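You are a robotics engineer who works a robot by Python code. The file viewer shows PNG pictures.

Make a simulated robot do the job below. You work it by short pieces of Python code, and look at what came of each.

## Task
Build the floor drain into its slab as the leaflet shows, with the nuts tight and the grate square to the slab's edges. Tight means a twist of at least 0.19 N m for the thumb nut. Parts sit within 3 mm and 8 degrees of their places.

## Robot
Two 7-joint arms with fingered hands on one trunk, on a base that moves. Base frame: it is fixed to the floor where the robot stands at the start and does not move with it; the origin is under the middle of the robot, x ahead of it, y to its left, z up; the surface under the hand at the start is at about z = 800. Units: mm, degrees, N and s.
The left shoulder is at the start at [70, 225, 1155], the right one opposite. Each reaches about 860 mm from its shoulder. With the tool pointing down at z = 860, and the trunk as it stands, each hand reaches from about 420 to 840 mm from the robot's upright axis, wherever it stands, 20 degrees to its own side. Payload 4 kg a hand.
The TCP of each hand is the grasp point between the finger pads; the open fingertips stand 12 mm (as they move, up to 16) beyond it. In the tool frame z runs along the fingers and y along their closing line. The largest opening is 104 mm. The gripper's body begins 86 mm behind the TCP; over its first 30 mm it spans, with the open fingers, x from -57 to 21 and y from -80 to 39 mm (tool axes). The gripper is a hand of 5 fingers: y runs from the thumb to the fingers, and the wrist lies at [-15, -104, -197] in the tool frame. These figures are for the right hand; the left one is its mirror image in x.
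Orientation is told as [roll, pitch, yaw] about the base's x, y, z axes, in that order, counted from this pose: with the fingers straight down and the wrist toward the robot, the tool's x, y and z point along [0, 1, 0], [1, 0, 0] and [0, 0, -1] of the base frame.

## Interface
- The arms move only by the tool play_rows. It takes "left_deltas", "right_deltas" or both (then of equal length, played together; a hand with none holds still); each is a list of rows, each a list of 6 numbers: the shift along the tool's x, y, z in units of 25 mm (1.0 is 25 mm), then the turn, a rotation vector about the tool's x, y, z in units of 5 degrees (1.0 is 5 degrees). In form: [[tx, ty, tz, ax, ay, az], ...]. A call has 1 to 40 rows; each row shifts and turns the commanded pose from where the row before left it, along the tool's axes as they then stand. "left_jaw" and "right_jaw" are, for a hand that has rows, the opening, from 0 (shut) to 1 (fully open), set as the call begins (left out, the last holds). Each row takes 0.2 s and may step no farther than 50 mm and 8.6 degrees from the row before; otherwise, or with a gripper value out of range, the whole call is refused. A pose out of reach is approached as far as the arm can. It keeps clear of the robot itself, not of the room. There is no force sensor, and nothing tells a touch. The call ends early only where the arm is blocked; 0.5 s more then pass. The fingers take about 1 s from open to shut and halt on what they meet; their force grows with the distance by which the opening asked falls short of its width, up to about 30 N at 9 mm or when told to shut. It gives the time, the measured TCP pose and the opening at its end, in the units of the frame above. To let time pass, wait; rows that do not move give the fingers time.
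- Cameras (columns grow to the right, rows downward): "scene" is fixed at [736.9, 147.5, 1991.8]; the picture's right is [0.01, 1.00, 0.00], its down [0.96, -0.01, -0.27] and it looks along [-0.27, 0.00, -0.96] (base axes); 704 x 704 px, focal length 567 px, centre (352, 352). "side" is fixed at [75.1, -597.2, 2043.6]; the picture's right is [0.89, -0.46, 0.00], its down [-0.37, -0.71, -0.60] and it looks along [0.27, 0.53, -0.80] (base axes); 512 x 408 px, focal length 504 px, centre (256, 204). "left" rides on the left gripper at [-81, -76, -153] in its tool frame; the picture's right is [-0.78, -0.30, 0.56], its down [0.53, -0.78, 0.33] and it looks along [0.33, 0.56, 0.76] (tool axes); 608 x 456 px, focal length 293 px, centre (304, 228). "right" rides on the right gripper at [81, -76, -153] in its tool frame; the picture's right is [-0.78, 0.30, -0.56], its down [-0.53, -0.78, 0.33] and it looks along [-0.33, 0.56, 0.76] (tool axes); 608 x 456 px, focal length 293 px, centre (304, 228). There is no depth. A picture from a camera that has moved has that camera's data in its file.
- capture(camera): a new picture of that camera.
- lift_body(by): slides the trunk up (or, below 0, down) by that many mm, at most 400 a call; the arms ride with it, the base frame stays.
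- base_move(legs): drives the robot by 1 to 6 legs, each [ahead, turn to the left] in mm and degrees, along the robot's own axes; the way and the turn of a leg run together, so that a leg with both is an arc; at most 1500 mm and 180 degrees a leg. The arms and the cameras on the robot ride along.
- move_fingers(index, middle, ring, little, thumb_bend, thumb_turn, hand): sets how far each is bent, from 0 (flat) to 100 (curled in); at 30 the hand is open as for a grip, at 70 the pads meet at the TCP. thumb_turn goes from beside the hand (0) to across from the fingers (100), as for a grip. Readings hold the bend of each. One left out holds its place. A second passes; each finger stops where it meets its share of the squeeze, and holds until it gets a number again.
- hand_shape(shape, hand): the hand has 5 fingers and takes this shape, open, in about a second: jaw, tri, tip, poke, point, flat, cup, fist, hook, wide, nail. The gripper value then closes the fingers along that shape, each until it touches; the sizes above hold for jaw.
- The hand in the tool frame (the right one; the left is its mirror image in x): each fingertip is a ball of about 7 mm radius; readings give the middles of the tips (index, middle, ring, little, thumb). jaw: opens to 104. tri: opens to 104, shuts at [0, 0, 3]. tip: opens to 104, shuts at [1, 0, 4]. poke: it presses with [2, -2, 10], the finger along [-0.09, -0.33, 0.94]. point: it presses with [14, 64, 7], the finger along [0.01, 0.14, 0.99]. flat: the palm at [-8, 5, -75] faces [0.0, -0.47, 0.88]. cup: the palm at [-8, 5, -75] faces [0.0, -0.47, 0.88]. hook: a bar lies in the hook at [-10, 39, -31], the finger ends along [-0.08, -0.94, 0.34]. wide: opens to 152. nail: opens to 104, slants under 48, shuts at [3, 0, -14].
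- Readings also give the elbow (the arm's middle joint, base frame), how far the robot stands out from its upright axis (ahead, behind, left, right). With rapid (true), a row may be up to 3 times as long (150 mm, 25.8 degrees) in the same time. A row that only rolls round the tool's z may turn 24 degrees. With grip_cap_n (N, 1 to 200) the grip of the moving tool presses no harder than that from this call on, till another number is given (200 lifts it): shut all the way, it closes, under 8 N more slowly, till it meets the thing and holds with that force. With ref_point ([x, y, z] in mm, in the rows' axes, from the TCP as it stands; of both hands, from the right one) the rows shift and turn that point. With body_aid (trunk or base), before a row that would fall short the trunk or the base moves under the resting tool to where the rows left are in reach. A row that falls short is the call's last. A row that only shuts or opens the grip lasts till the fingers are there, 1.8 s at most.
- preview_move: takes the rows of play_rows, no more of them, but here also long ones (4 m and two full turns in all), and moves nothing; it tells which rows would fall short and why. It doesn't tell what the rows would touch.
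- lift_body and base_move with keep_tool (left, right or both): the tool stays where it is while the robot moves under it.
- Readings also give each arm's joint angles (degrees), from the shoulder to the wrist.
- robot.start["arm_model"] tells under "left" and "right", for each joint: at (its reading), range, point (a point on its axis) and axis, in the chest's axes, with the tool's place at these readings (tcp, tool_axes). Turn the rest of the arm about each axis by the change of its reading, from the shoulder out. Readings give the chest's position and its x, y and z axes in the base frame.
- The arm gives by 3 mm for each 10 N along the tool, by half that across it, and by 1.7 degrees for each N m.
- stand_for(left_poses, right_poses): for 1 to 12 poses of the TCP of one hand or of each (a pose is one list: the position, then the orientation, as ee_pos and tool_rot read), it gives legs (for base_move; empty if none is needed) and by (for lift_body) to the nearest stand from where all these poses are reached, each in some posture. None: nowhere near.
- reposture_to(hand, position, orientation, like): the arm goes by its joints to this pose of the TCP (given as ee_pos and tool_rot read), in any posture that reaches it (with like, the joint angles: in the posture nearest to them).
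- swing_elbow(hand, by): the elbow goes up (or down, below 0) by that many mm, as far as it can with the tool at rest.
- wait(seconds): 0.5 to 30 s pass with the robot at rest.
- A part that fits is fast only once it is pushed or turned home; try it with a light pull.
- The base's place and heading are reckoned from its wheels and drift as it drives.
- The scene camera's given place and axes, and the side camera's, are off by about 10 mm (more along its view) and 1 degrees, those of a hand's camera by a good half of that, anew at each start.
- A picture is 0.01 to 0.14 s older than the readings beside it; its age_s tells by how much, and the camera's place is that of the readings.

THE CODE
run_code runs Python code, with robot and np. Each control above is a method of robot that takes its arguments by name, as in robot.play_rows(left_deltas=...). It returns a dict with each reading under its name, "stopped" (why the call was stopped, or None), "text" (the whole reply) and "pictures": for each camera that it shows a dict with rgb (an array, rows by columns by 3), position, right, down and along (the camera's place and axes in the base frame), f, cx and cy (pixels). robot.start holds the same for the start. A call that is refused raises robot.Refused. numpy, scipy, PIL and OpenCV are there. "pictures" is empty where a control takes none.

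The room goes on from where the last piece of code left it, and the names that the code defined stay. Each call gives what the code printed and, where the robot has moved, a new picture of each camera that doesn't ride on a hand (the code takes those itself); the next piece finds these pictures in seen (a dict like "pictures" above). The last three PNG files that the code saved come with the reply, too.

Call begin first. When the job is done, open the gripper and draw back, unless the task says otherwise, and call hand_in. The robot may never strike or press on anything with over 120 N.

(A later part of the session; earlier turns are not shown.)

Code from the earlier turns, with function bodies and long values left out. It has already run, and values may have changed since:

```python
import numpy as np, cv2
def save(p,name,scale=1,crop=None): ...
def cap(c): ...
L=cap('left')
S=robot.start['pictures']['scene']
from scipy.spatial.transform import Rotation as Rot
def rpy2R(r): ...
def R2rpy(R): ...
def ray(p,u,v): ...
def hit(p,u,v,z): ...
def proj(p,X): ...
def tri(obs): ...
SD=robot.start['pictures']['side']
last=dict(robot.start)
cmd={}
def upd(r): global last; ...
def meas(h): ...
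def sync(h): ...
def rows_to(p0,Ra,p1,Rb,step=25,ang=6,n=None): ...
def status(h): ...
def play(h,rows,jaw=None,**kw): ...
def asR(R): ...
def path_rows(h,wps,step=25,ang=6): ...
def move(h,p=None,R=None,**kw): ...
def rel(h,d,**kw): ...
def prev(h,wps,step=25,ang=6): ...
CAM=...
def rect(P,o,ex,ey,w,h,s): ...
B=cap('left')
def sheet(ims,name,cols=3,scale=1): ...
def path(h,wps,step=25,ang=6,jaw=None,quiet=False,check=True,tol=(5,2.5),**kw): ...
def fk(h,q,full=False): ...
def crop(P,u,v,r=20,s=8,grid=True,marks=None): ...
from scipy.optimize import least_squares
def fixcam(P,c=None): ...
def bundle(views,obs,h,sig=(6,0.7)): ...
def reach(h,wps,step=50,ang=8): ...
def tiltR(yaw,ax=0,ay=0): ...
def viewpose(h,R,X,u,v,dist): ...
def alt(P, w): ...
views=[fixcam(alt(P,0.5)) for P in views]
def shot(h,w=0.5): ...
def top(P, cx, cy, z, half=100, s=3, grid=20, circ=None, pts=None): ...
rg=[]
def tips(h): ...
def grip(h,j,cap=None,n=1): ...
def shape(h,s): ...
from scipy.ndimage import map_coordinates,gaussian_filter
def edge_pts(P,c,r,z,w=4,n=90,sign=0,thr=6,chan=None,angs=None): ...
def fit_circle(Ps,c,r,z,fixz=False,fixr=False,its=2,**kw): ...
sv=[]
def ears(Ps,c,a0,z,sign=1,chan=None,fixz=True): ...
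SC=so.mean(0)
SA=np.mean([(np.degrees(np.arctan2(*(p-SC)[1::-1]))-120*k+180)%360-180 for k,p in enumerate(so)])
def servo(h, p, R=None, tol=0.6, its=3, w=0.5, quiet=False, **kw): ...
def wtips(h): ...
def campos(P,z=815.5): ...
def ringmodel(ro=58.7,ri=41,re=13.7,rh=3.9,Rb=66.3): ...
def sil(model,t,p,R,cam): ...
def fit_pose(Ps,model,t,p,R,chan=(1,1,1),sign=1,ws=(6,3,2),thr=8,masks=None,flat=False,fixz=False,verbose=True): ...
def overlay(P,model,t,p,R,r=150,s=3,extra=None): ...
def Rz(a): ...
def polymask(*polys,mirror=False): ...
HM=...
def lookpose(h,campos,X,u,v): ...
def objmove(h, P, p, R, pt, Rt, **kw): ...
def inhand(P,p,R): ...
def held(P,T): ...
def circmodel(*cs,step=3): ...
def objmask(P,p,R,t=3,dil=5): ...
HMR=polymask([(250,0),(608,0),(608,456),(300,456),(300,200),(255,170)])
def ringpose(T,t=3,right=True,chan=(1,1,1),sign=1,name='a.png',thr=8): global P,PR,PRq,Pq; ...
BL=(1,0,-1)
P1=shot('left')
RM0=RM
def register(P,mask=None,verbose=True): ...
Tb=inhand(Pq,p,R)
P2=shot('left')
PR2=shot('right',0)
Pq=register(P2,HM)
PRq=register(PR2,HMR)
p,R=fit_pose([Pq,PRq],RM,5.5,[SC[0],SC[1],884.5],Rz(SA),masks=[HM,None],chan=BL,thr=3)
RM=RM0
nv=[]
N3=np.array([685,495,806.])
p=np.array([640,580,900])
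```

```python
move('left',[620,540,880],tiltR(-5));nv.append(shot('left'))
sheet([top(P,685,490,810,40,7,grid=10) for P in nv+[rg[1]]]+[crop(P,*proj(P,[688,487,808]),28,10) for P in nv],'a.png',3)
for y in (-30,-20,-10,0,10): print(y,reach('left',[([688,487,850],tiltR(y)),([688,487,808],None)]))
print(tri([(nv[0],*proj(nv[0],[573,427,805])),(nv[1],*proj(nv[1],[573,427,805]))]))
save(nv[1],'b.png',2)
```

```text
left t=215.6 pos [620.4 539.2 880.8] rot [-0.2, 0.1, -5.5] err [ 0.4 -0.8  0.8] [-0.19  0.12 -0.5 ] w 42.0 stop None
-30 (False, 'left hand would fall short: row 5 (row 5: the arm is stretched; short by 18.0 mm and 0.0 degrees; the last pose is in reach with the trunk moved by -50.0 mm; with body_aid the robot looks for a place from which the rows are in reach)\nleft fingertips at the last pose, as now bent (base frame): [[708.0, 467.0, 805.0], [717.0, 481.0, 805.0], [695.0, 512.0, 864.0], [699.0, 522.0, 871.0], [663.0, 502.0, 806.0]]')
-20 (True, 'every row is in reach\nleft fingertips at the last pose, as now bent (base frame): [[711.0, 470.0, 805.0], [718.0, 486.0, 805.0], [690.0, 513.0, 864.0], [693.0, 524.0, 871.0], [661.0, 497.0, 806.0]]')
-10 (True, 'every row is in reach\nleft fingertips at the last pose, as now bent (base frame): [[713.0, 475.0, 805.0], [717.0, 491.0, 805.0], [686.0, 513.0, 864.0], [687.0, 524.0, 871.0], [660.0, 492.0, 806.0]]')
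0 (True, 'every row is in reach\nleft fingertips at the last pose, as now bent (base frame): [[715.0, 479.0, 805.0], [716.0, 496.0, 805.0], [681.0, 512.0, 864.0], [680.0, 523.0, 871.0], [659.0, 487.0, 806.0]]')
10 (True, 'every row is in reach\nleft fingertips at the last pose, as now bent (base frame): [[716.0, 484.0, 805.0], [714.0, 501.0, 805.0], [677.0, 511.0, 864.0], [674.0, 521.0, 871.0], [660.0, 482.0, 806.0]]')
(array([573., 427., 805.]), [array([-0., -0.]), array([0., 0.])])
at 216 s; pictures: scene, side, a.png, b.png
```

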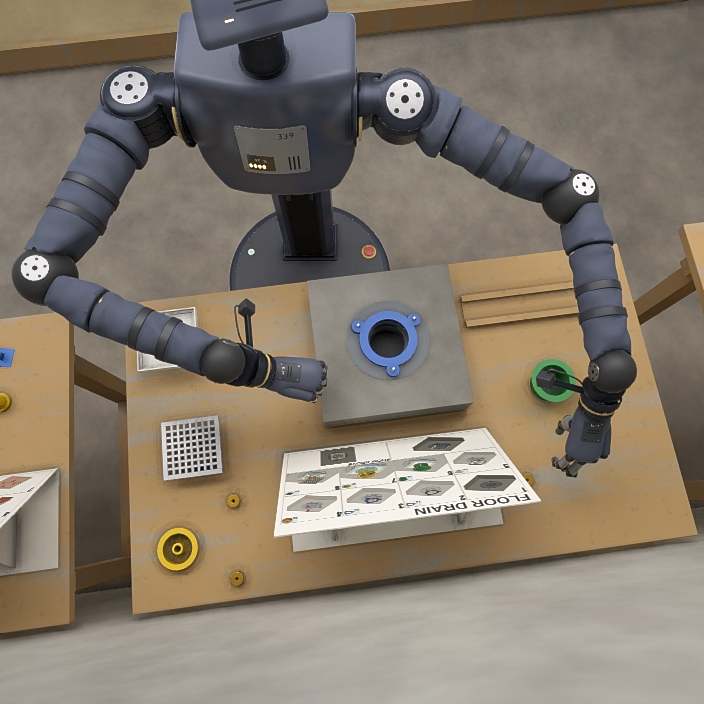

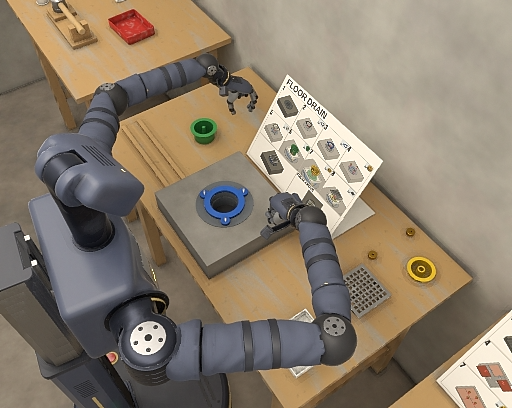

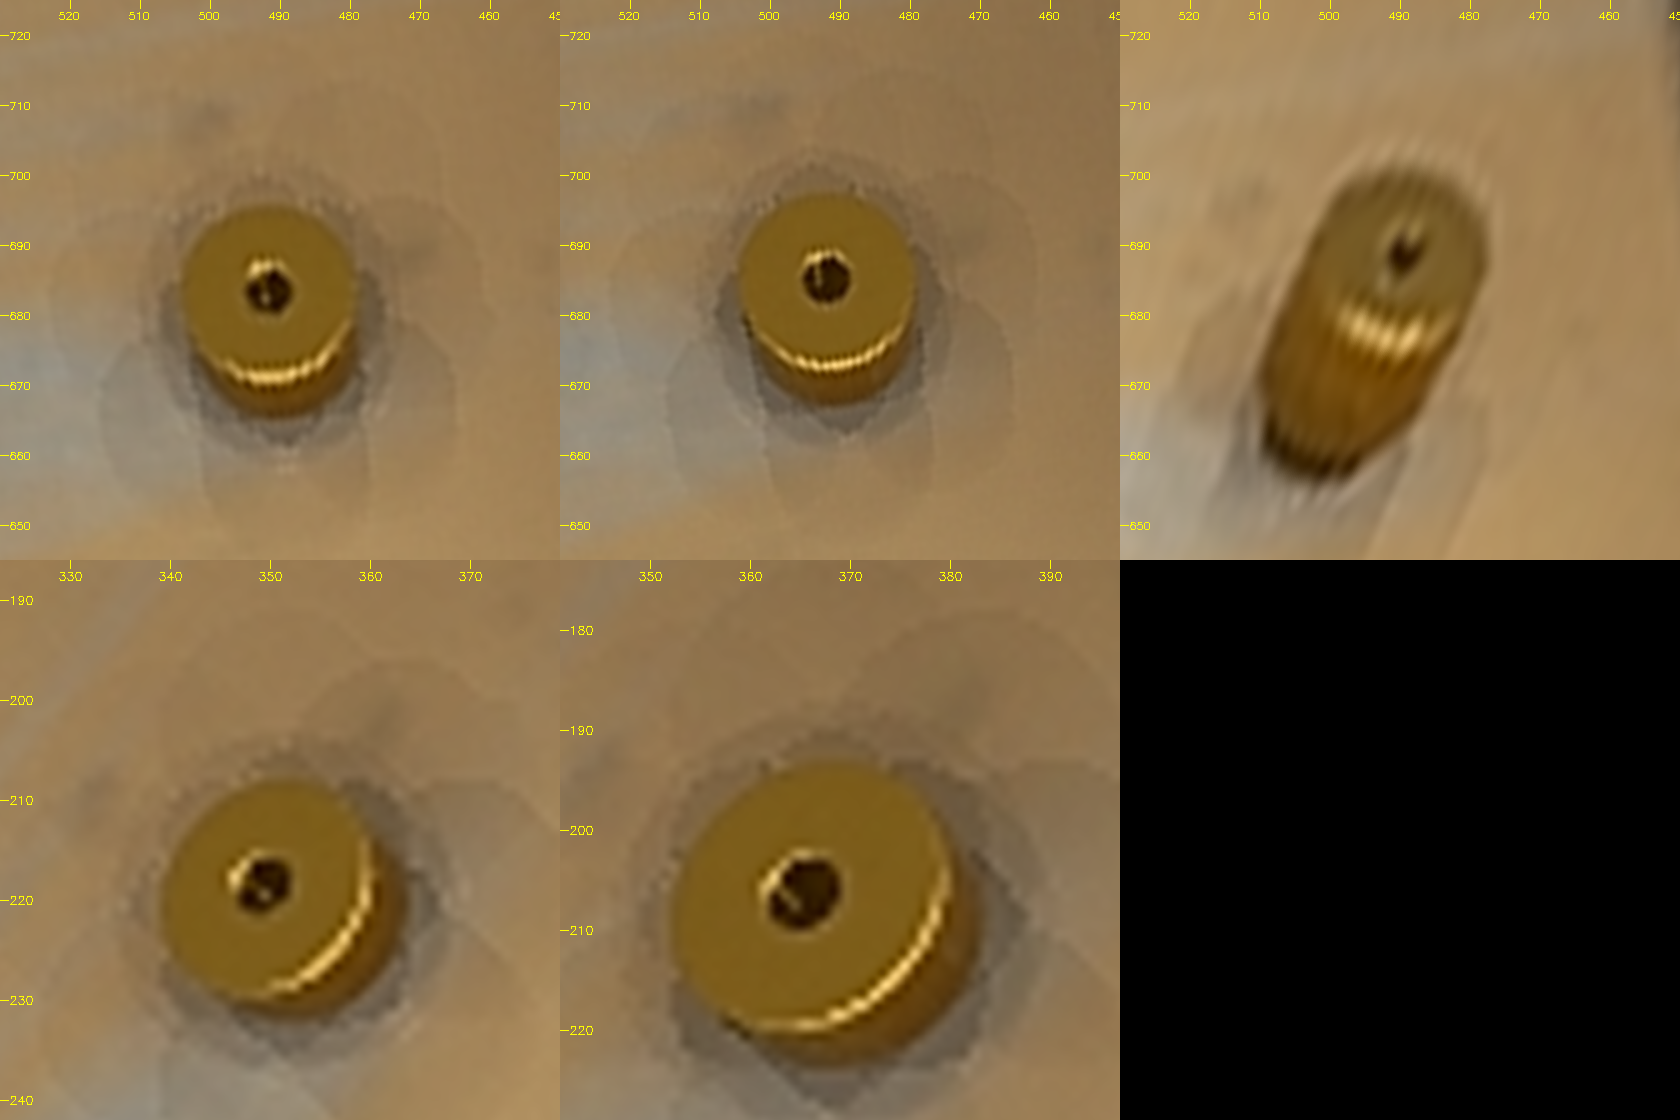

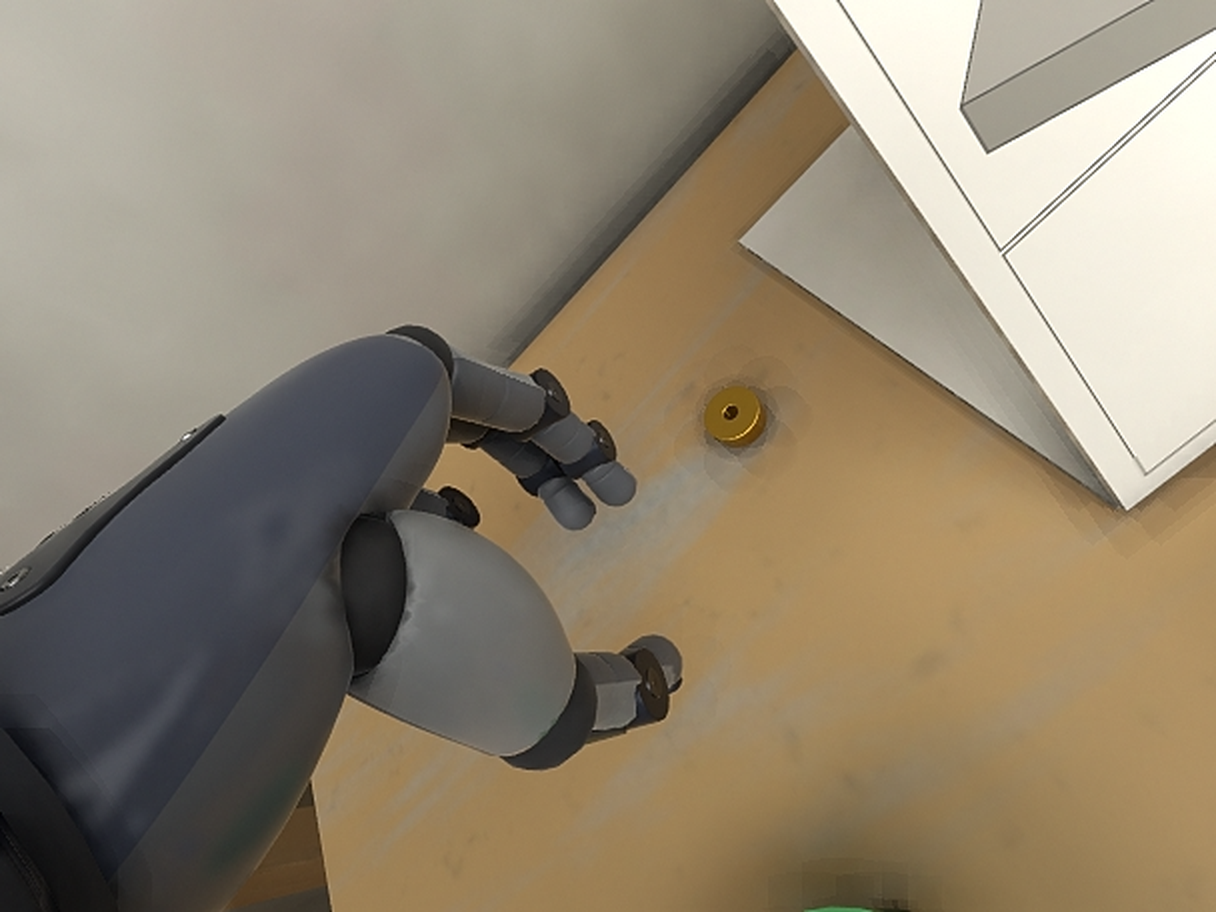

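```python
u,v=proj(rg[1],[689,489.5,810]);print(tri([(nv[0],349.3,218.3),(nv[1],365.3,206.2),(rg[1],u,v)]))
sheet([crop(rg[1],u,v,16,14),crop(P1,*proj(P1,[684,491,808]),16,14),crop(sv[3],50,124,22,10),crop(sv[2],160,108,16,14),crop(sv[2],170,35,16,14),crop(L,575,90,22,10),crop(B,0,0,1,1),crop(R,0,0,1,1) if False else crop(L,445,18,18,12)],'a.png',4)
print('leaflet corner',hit(nv[1],563,255,803),'base corner',hit(nv[1],369,121,802))
```

```text
(array([683.08, 491.63, 812.6 ]), [array([-0.9, -0.4]), array([0.3, 0.4]), array([ 0.4, -0.1])])
leaflet corner [576.59 414.95 803.  ] base corner [768.01 440.72 802.  ]
at 216 s; pictures: a.png
```

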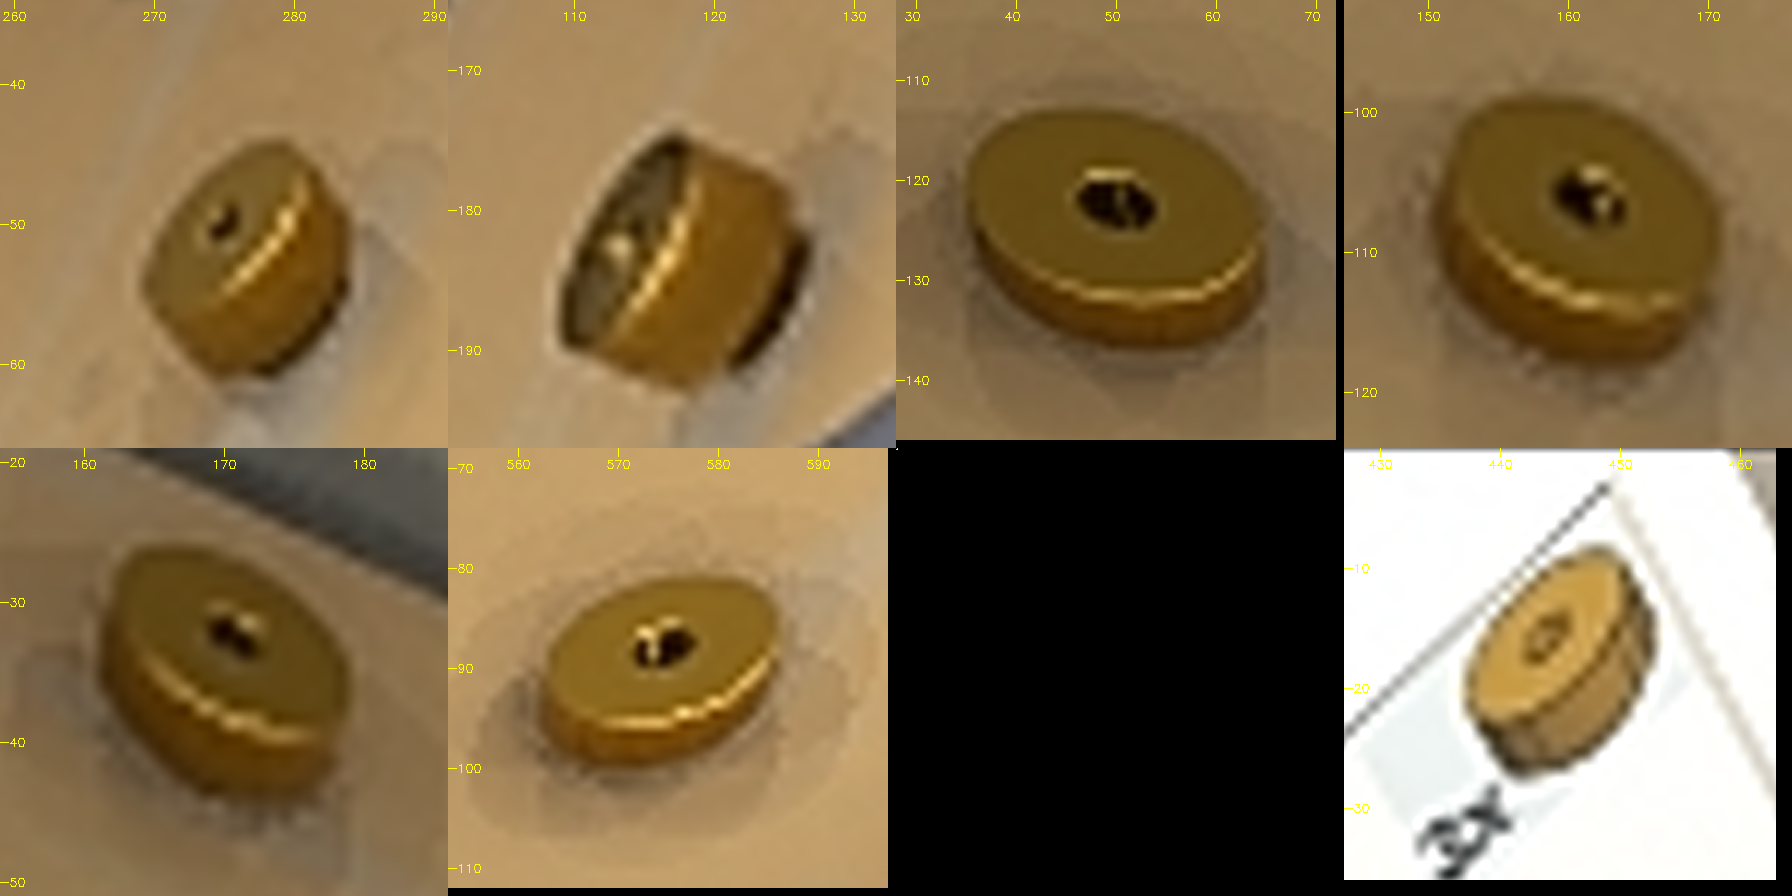

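```python
NM=circmodel((12.5,1,0),step=6);NB=(0,0,1)
for t in (8,9,10,11): p,R=fit_pose(nv,NM,t,[683,491.6,813],np.eye(3),chan=NB,thr=4,flat=True,ws=(4,2))
Rn=tiltR(-15)
move('left',[670,500,870],Rn,step=15)
move('left',[683,491.6,840],Rn,step=10)
P=shot('left');p,R=fit_pose([P],NM,10,[683,491.6,813.5],np.eye(3),chan=NB,thr=4,flat=True,fixz=True,ws=(5,2))
print(P['tp'],inhand(P,p,R)[0]);tips('left')
sheet([overlay(P,NM,10,p,R,75,6),crop(P,304,228,225,2)],'a.png',2)
```

```text
fit [661.27 487.64 843.07] [ 0.   0.  48.4] n [60, 60] med 0.24 shift [1.42 0.73 0.5 ]
fit [680.46 491.16 814.01] [0.   0.   3.44] n [60, 60] med 0.16 shift [1.29 0.27 0.23]
fit [682.61 491.51 811.21] [ 0.   0.  -0.2] n [60, 60] med 0.19 shift [1.14 0.23 0.3 ]
fit [685.04 491.95 807.89] [ 0.    0.   -0.29] n [60, 60] med 0.19 shift [1.16 0.15 0.33]
left t=217.5 pos [670.8 500.3 871.8] rot [0.0, -0.1, -15.2] err [0.8 0.3 1.8] [-0.03 -0.1  -0.2 ] w 42.0 stop None
left t=218.6 pos [683.3 492.4 840.5] rot [0.0, -0.1, -15.1] err [0.3 0.8 0.5] [-0.03 -0.1  -0.1 ] w 42.0 stop None
fit [682.33 491.38 813.5 ] [-0.  0.  0.] n [1] med 0.0 shift []
[684.49 492.24 840.7 ] [-1.39 -1.93 27.19]
tri w 42.0 bend [54.0, 54.0, 95.0, 96.0, 54.0, 100.0]
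[[-8.0, 27.1, 4.9], [8.9, 28.3, 3.8], [24.8, -6.9, -54.4], [36.1, -8.0, -62.3], [-0.4, -28.9, 2.8]]
at 219 s; pictures: scene, side, a.png
```

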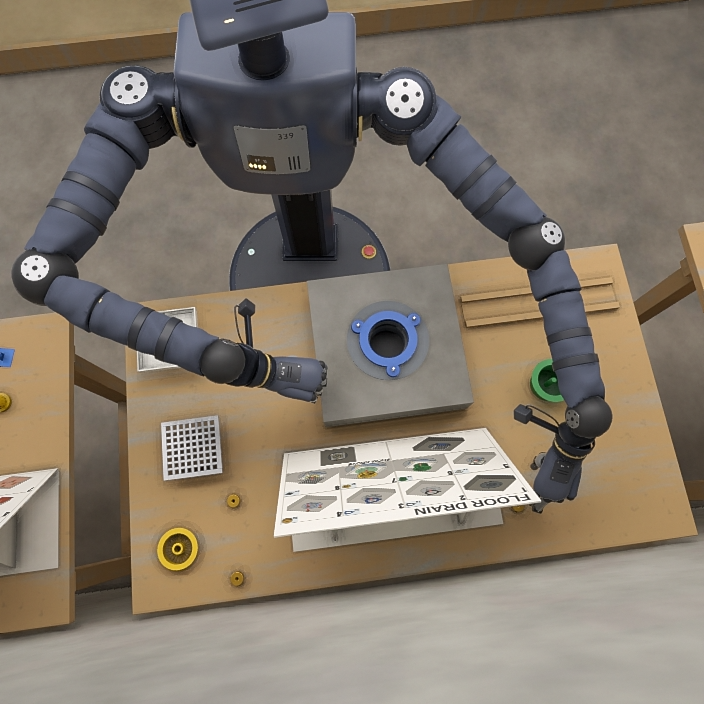

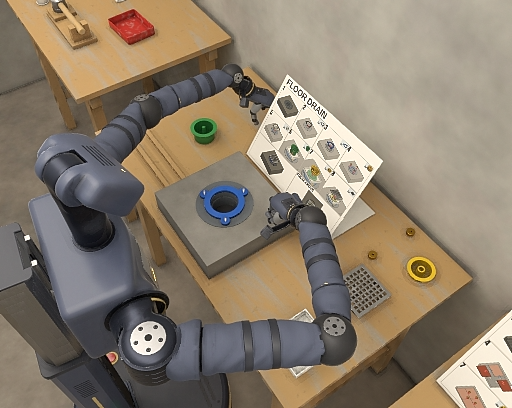

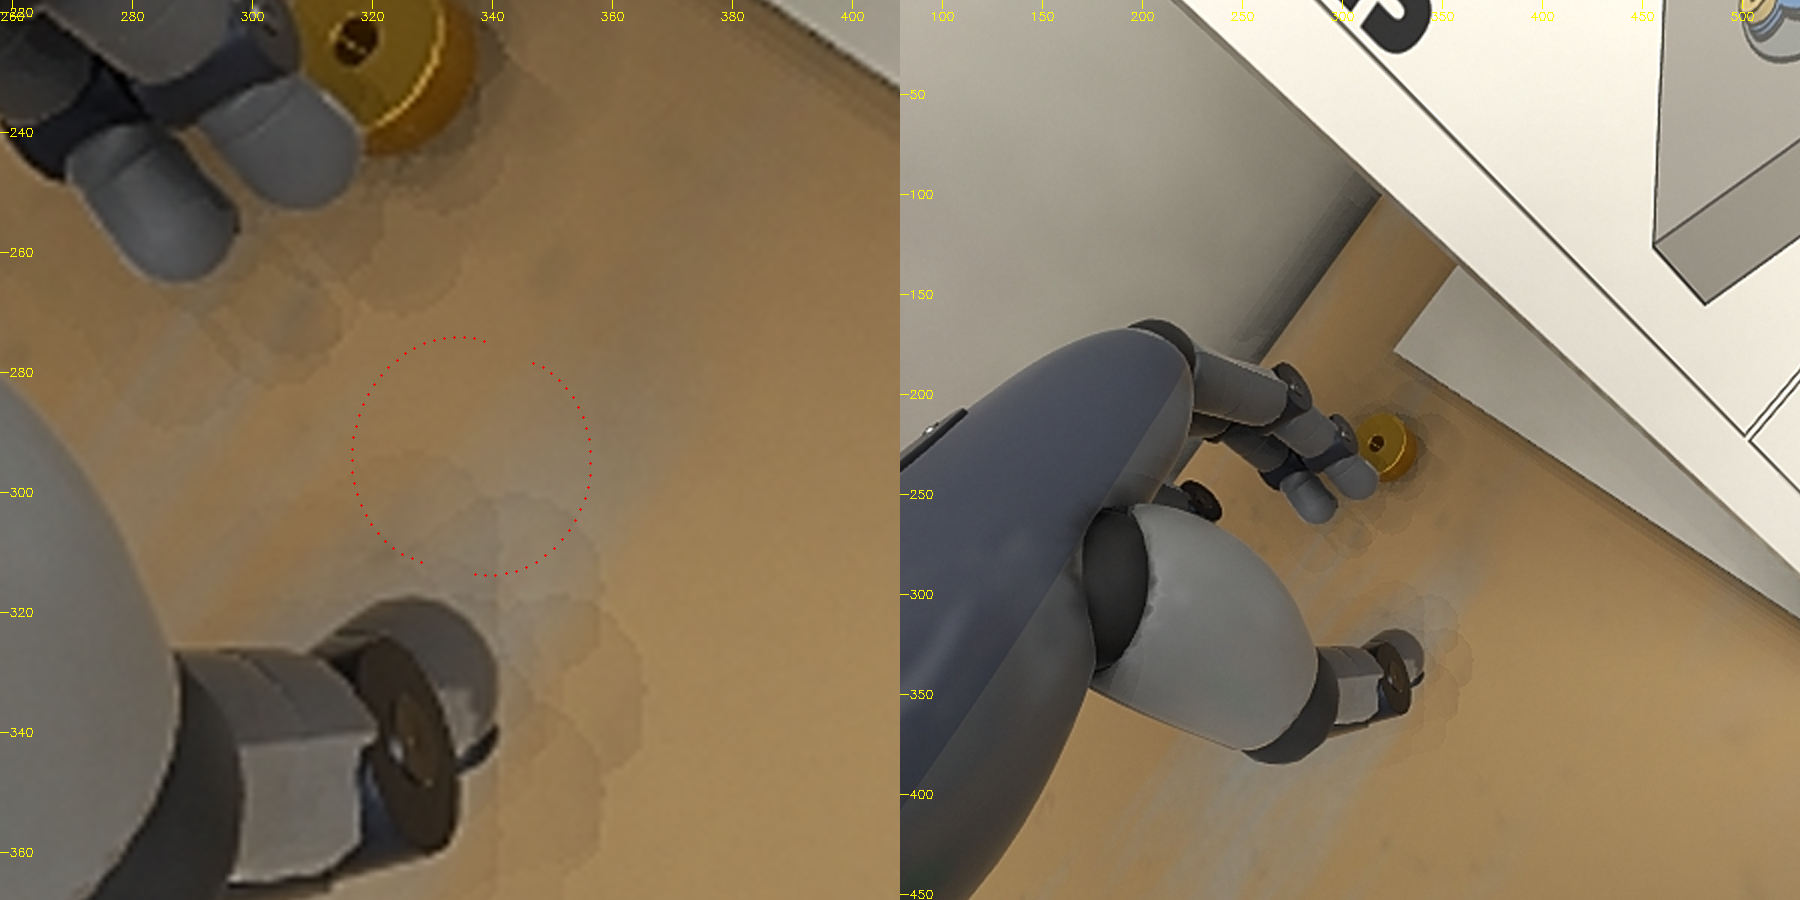

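```python
print('nut now',hit(P,316.7,225.2,813))
S2=seen['scene'];SD2=seen['side']
a=np.asarray(S['rgb']).astype(int);b=np.asarray(S2['rgb']).astype(int)
sheet([crop(S,510,480,70,5),crop(S2,510,480,70,5),crop(np.clip(np.abs(a-b)*3,0,255),400,470,175,2),crop(SD,250,100,70,5),crop(SD2,250,100,70,5),top(P,710,480,800,70,5)],'a.png',3)
print(last['text'])
```

```text
nut now [731.43 470.13 813.  ]
time_s: 219.1
left_ee_pos: [683.3, 492.2, 840.9]
left_tool_rot: [0.0, -0.1, -15.2]
left_grip_width: 42.0
left_shape: tri
left_bend: [54.0, 54.0, 95.0, 96.0, 54.0, 100.0]
left_fingertips: [[-8.0, 27.1, 4.9], [8.9, 28.3, 3.8], [24.8, -6.9, -54.4], [36.1, -8.0, -62.3], [-0.4, -28.9, 2.8]]
left_joint angles: [67.2, 49.0, -63.5, 41.9, 92.4, -52.0, -32.3]
left_elbow: [284.9, 464.1, 1069.0]
right_ee_pos: [494.9, 68.6, 910.6]
right_tool_rot: [0.8, -11.4, 85.5]
right_grip_width: 0.1
right_shape: fist
right_bend: [100.0, 100.0, 100.0, 100.0, 85.0, 84.0]
right_fingertips: [[4.4, -6.5, -58.3], [-9.0, -6.7, -57.2], [-25.0, -10.1, -63.1], [-37.2, -9.9, -67.2], [19.5, 18.4, -19.3]]
right_joint angles: [88.0, 26.0, -99.1, 94.9, 109.9, -35.2, -29.2]
right_elbow: [374.9, -354.3, 1138.5]
trunk travel left (down, up): [-650.0, 290.0]
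robot x, y, heading: [0.0, 0.9, 0.1]
stands out: [750.0, 270.0, 587.0, 420.0]
chest position: [-0.3, 1.1, 1152.3]
chest axes: [[1.0, 0.0, -0.0003], [0.0, 1.0, -0.0001], [0.0003, 0.0001, 1.0]]
at 219 s; pictures: none, as the robot has not moved
```

View /workdir/runs/start0/a.png

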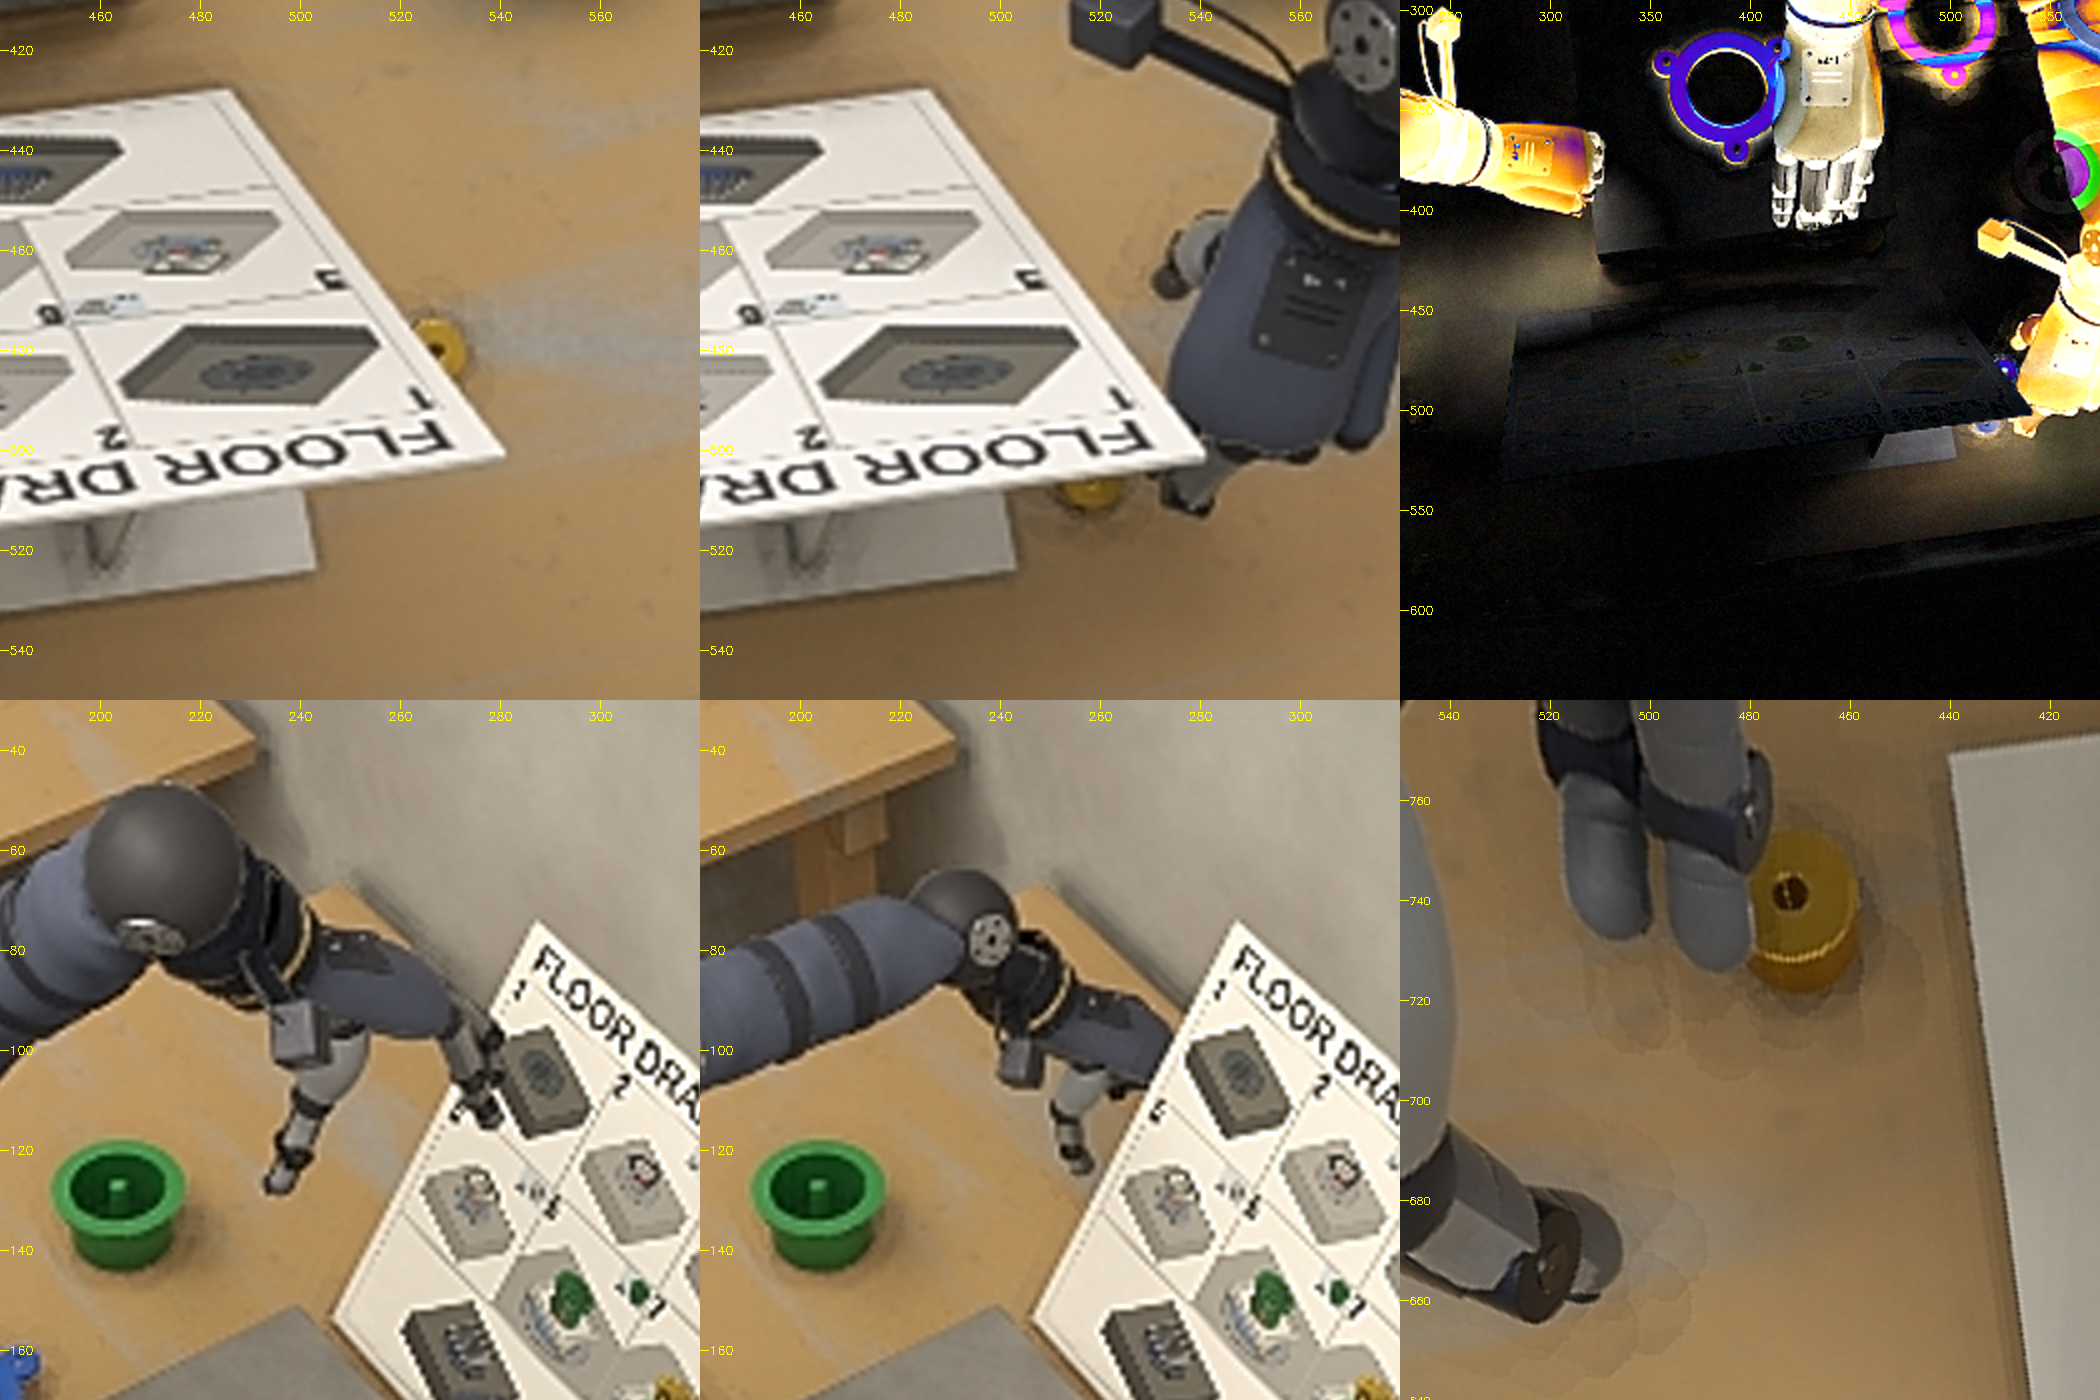

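```python
path('left',[([670,505,880],None),([520,540,980],tiltR(-35))],step=15)
path('right',[([480,20,990],None),([450,-150,1040],tiltR(30))],step=20)
def base(legs):
    r=upd(robot.base_move(legs=legs));sync('left');sync('right')
    print(r['stopped'],r['robot x, y, heading'],r['left_ee_pos'],r['right_ee_pos'],r['stands out'])
base([[110,0]])
P=shot('left');save(P,'a.png',1.5)
for y in (-55,-45,-35): print(y,reach('left',[([731,470,860],tiltR(y)),([731,470,810],None)])[0])
for y in (-10,10,30): print(y,reach('right',[([865,-80,860],tiltR(y)),([865,-80,810],None)]))
```

```text
left t=222.8 pos [519.5 539.5 981.3] rot [-0.1, -0.2, -35.2] err [-0.5 -0.5  1.3] [-0.2  -0.11 -0.2 ] w 42.0 stop None
right t=226.4 pos [ 448.7 -150.3 1040.3] rot [0.0, 0.2, 29.7] err [-1.3 -0.3  0.3] [-0.1   0.17 -0.3 ] w 0.1 stop None
None [114.3, -3.3, 0.1] [630.7, 541.4, 980.9] [559.8, -150.0, 1040.7] [581.0, 270.0, 670.0, 565.0]
-55 True
-45 True
-35 True
-10 (True, 'every row is in reach\nright fingertips at the last pose, as now bent (base frame): [[860.0, -74.0, 868.0], [857.0, -88.0, 867.0], [851.0, -103.0, 873.0], [849.0, -115.0, 877.0], [887.0, -64.0, 829.0]]')
10 (True, 'every row is in reach\nright fingertips at the last pose, as now bent (base frame): [[859.0, -76.0, 868.0], [860.0, -90.0, 867.0], [860.0, -107.0, 873.0], [862.0, -118.0, 877.0], [880.0, -57.0, 829.0]]')
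30 (True, 'every row is in reach\nright fingertips at the last pose, as now bent (base frame): [[858.0, -79.0, 868.0], [864.0, -92.0, 867.0], [869.0, -107.0, 873.0], [875.0, -118.0, 877.0], [871.0, -54.0, 829.0]]')
at 229 s; pictures: scene, side, a.png
```

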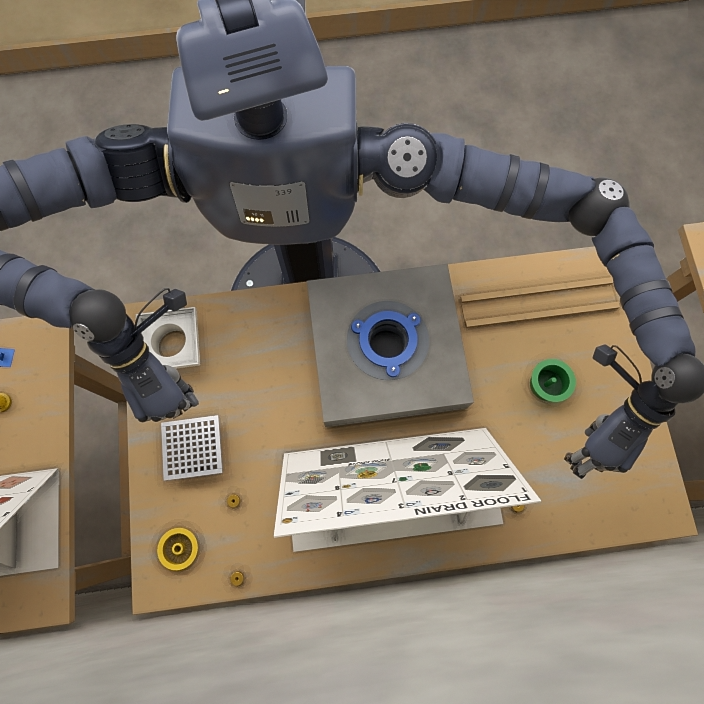

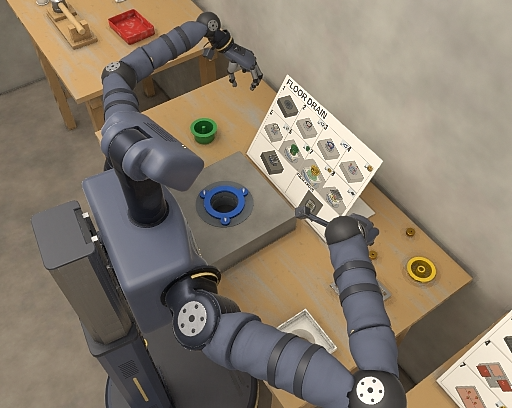

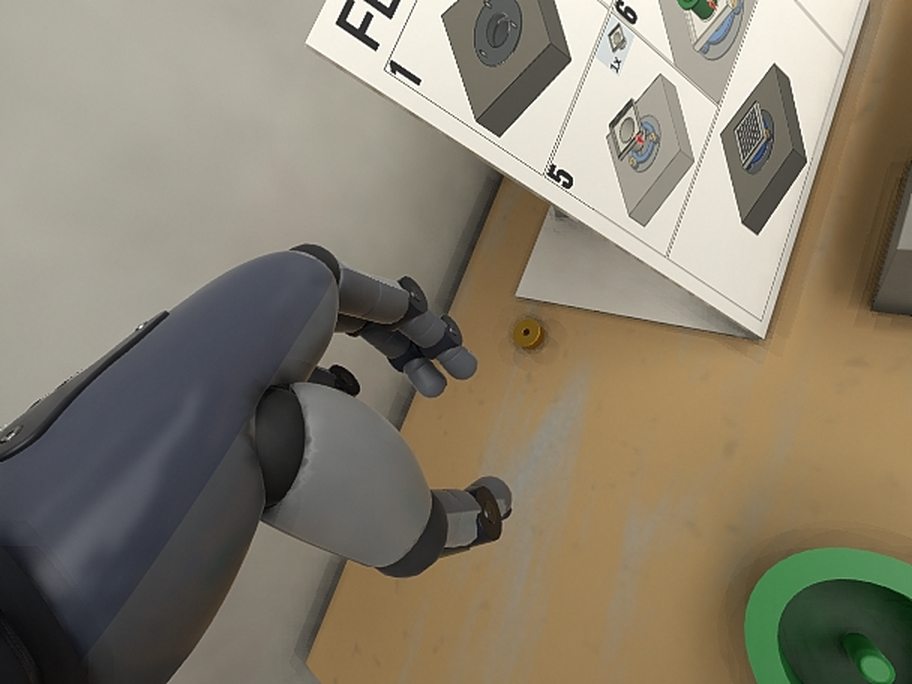

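```python
print('nut',hit(P,526/1.5,332/1.5,813),'leaf bottom',hit(P,764/1.5,337/1.5,803),'leaf top',tri([(P,306/1.5,45/1.5),(views[0],109,122),(views[1],47.5,78)]))
Rn=tiltR(-45)
path('left',[([690,540,880],Rn),([722,490,848],None)],step=12)
P=shot('left');n0=hit(P,*proj(P,[731,470,813]),813)
p,R=fit_pose([P],NM,9.5,[731,470,813],np.eye(3),chan=NB,thr=4,flat=True,fixz=True,ws=(10,5,2))
sheet([overlay(P,NM,9.5,p,R,75,6),crop(P,304,228,225,2)],'a.png',2)
```

```text
nut [732.49 468.13 813.  ] leaf bottom [577.42 412.2  803.  ] leaf top (array([ 725.17,  435.93, 1064.15]), [array([1.9, 2.1]), array([-0.5, -0.3]), array([-0.8, -0.8])])
left t=232.2 pos [722.9 489.  844.8] rot [0.1, 0.1, -45.0] err [ 0.9 -1.  -3.2] [ 0.14 -0.   -0.  ] w 42.0 stop None
fit [733.62 468.89 813.  ] [-0.    0.   77.76] n [51] med 0.87 shift []
at 233 s; pictures: scene, side, a.png
```

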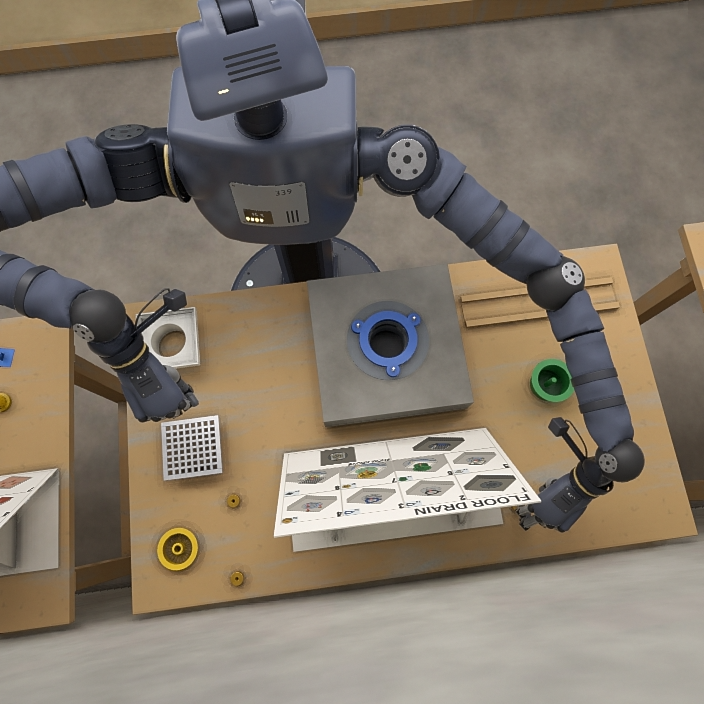

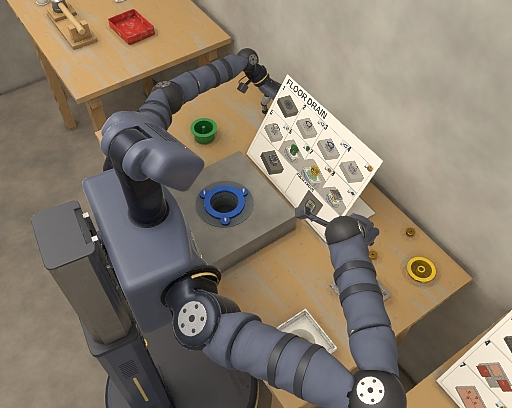

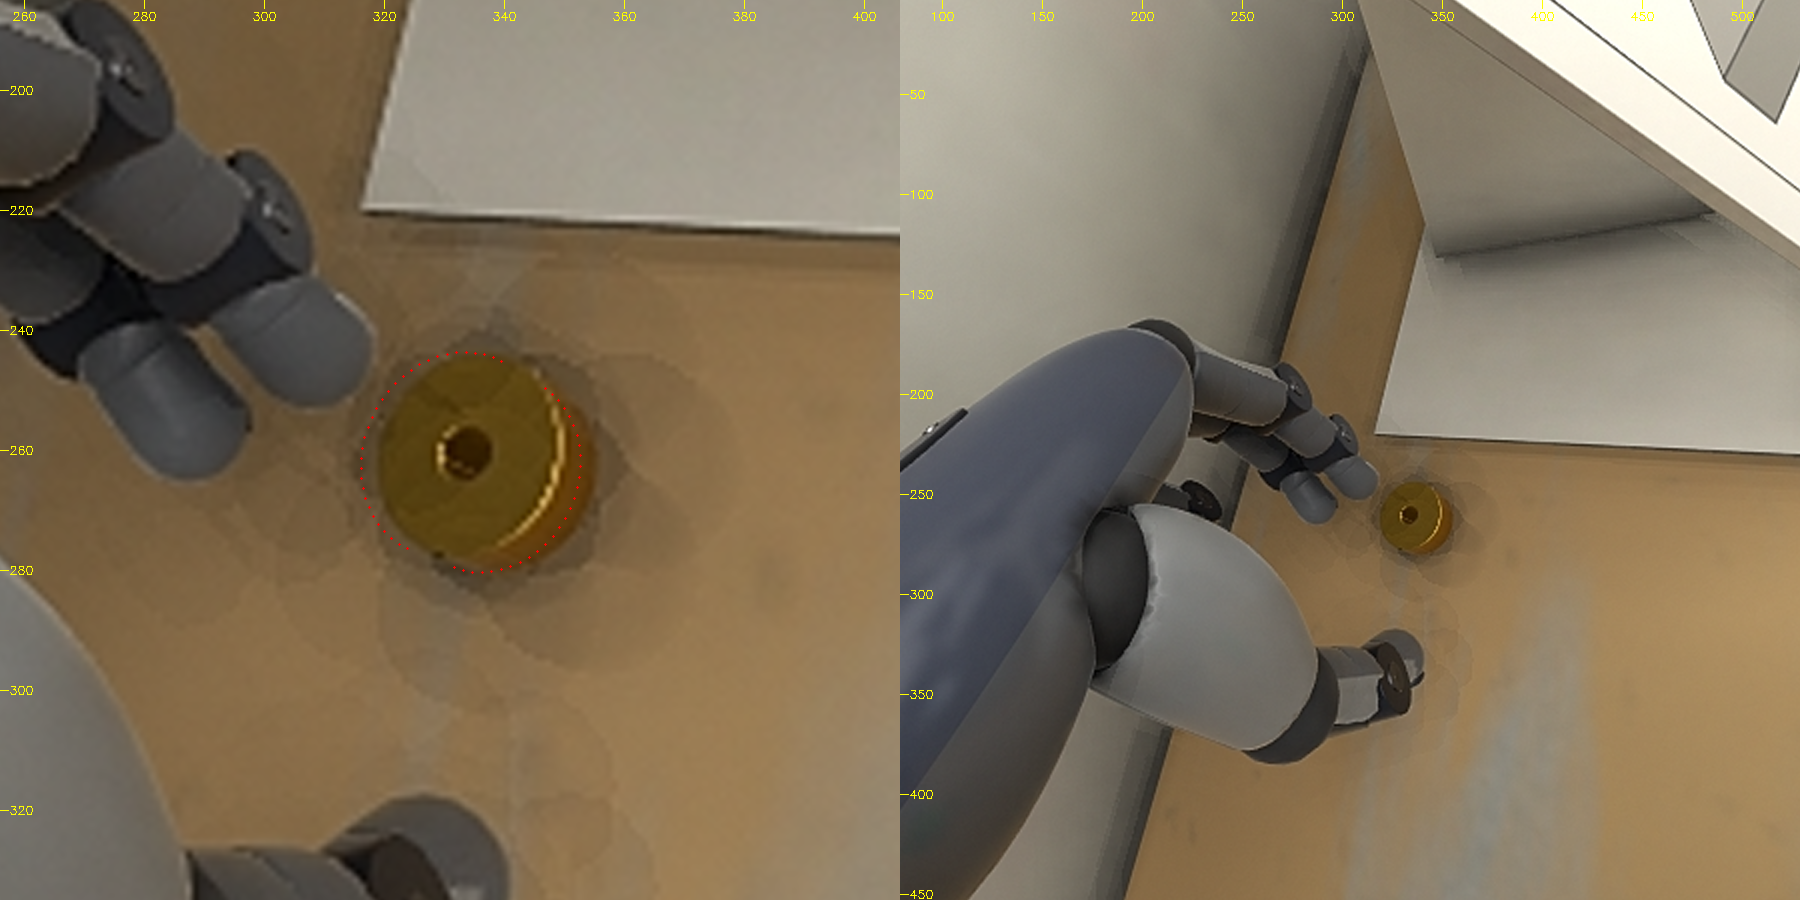

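```python
def nutgray(P):
    a=np.asarray(P['rgb']).astype(float);return np.clip((a[...,2]+3)/(a[...,0]+6),0.15,0.55)*200
def fit_cyl(Ps,p,R=None,r=12.5,t=9.5,gray=nutgray,ws=(6,3,2),thr=6,masks=None,fixz=True,tilt=False,verbose=True,sign=1):
    model=circmodel((r,1,0),step=5);p=np.array(p,float);R=np.eye(3) if R is None else np.array(R,float)
    G=[gray(P) for P in Ps];z0=p[2]
    for w in ws:
        D=[]
        for i,(P,g) in enumerate(zip(Ps,G)):
            Q=sil(model,t,p,R,P['position']);X=p+Q@R.T;Nw=model[1]@R.T
            m=proj(P,X);T=np.cross(R[:,2],Nw);tt=proj(P,X+T)-m;n=np.stack([tt[:,1],-tt[:,0]],1);n/=np.linalg.norm(n,axis=1)[:,None]
            n*=np.sign(np.einsum('ij,ij->i',n,proj(P,X+Nw)-m))[:,None]
            ss=np.arange(-w,w+.01,.25);Z=m[:,None]+ss[None,:,None]*n[:,None]
            ok=(Z.min((1,2))>1)&(Z[...,0].max(1)<607)&(Z[...,1].max(1)<455)
            if masks and masks[i] is not None:
                mi=np.clip(m.astype(int),0,[607,455]);ok&=~masks[i][mi[:,1],mi[:,0]]
            pr=map_coordinates(g,[Z[...,1]-.5,Z[...,0]-.5],order=1,mode='nearest')
            d=np.gradient(gaussian_filter(pr,(0,2)),.25,axis=1)*sign
            j=d.argmax(1);ok&=(d.max(1)>thr)&(j>0)&(j<len(ss)-1)
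            D.append((P,Q[ok],(m+ss[j][:,None]*n)[ok],n[ok]))
        def res(x):
            Rn=Rot.from_rotvec(np.radians([x[3],x[4],0])).as_matrix()@R
            o=[np.einsum('ij,ij->i',proj(P,p+x[:3]+Q@Rn.T)-e,n)-x[5] for P,Q,e,n in D]
            return np.concatenate(o+[x[3:5]*(0.1 if tilt else 1e3),[(p[2]+x[2]-z0)*(1e3 if fixz else 0.1),x[5]*1.0]])
        s=least_squares(res,np.zeros(6),loss='soft_l1',f_scale=0.4)
        p=p+s.x[:3];R=Rot.from_rotvec(np.radians([s.x[3],s.x[4],0])).as_matrix()@R
    if verbose: print('cyl',p,'axis',np.degrees(R[:2,2]),'n',[len(d[1]) for d in D],'med',round(float(np.median(np.abs(s.fun))),2),'bias',round(s.x[5],2))
    return p,R
def findnut(P,guess,z=813,rad=90):
    g=nutgray(P);m=(g<60).astype(np.uint8);a=np.asarray(P['rgb']).astype(int);m&=(a[...,0]>45).astype(np.uint8)
    m=cv2.morphologyEx(m,cv2.MORPH_CLOSE,np.ones((5,5),np.uint8))
    n,lab,st,ce=cv2.connectedComponentsWithStats(m);best=None
    for i in range(1,n):
        if st[i,4]<60: continue
        X=hit(P,ce[i][0]+.5,ce[i][1]+.5,z-4.7);d=np.linalg.norm(X[:2]-np.array(guess[:2]))
        if d<rad and (best is None or d<best[0]): best=(d,X)
    return None if best is None else np.array([best[1][0],best[1][1],z])
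n0=findnut(P,[731,470]);p,R=fit_cyl([P],n0);print(n0,hit(P,333.3,260.2,813))
for V in nv: fit_cyl([V],findnut(V,[683,491]))
move('left',cmd['left'][0]+(np.array([p[0],p[1],832])-P['tp']),step=8)
P=shot('left');p,R=fit_cyl([P],findnut(P,p));print(inhand(P,p,R)[0],P['tp'])
sheet([overlay(P,NM,9.5,p,R,75,6)],'a.png',1)
```

```text
cyl [731.46 468.39 813.  ] axis [-0.  0.] n [72] med 0.07 bias 0.29
[731.18 468.59 813.  ] [731.96 468.24 813.  ]
cyl [681.5  491.19 813.  ] axis [-0. -0.] n [72] med 0.2 bias 0.27
cyl [683.23 491.6  813.  ] axis [-0. -0.] n [72] med 0.21 bias 0.23
left t=233.9 pos [732.5 467.4 832.5] rot [0.1, 0.1, -45.0] err [ 2.13 -1.74 -1.91] [ 0.14 -0.   -0.  ] w 42.0 stop None
cyl [732.87 468.23 813.  ] axis [-0.  0.] n [72] med 0.22 bias 0.22
[ 0.56 -0.33 20.22] [732.67 467.56 833.22]
at 234 s; pictures: scene, side, a.png
```

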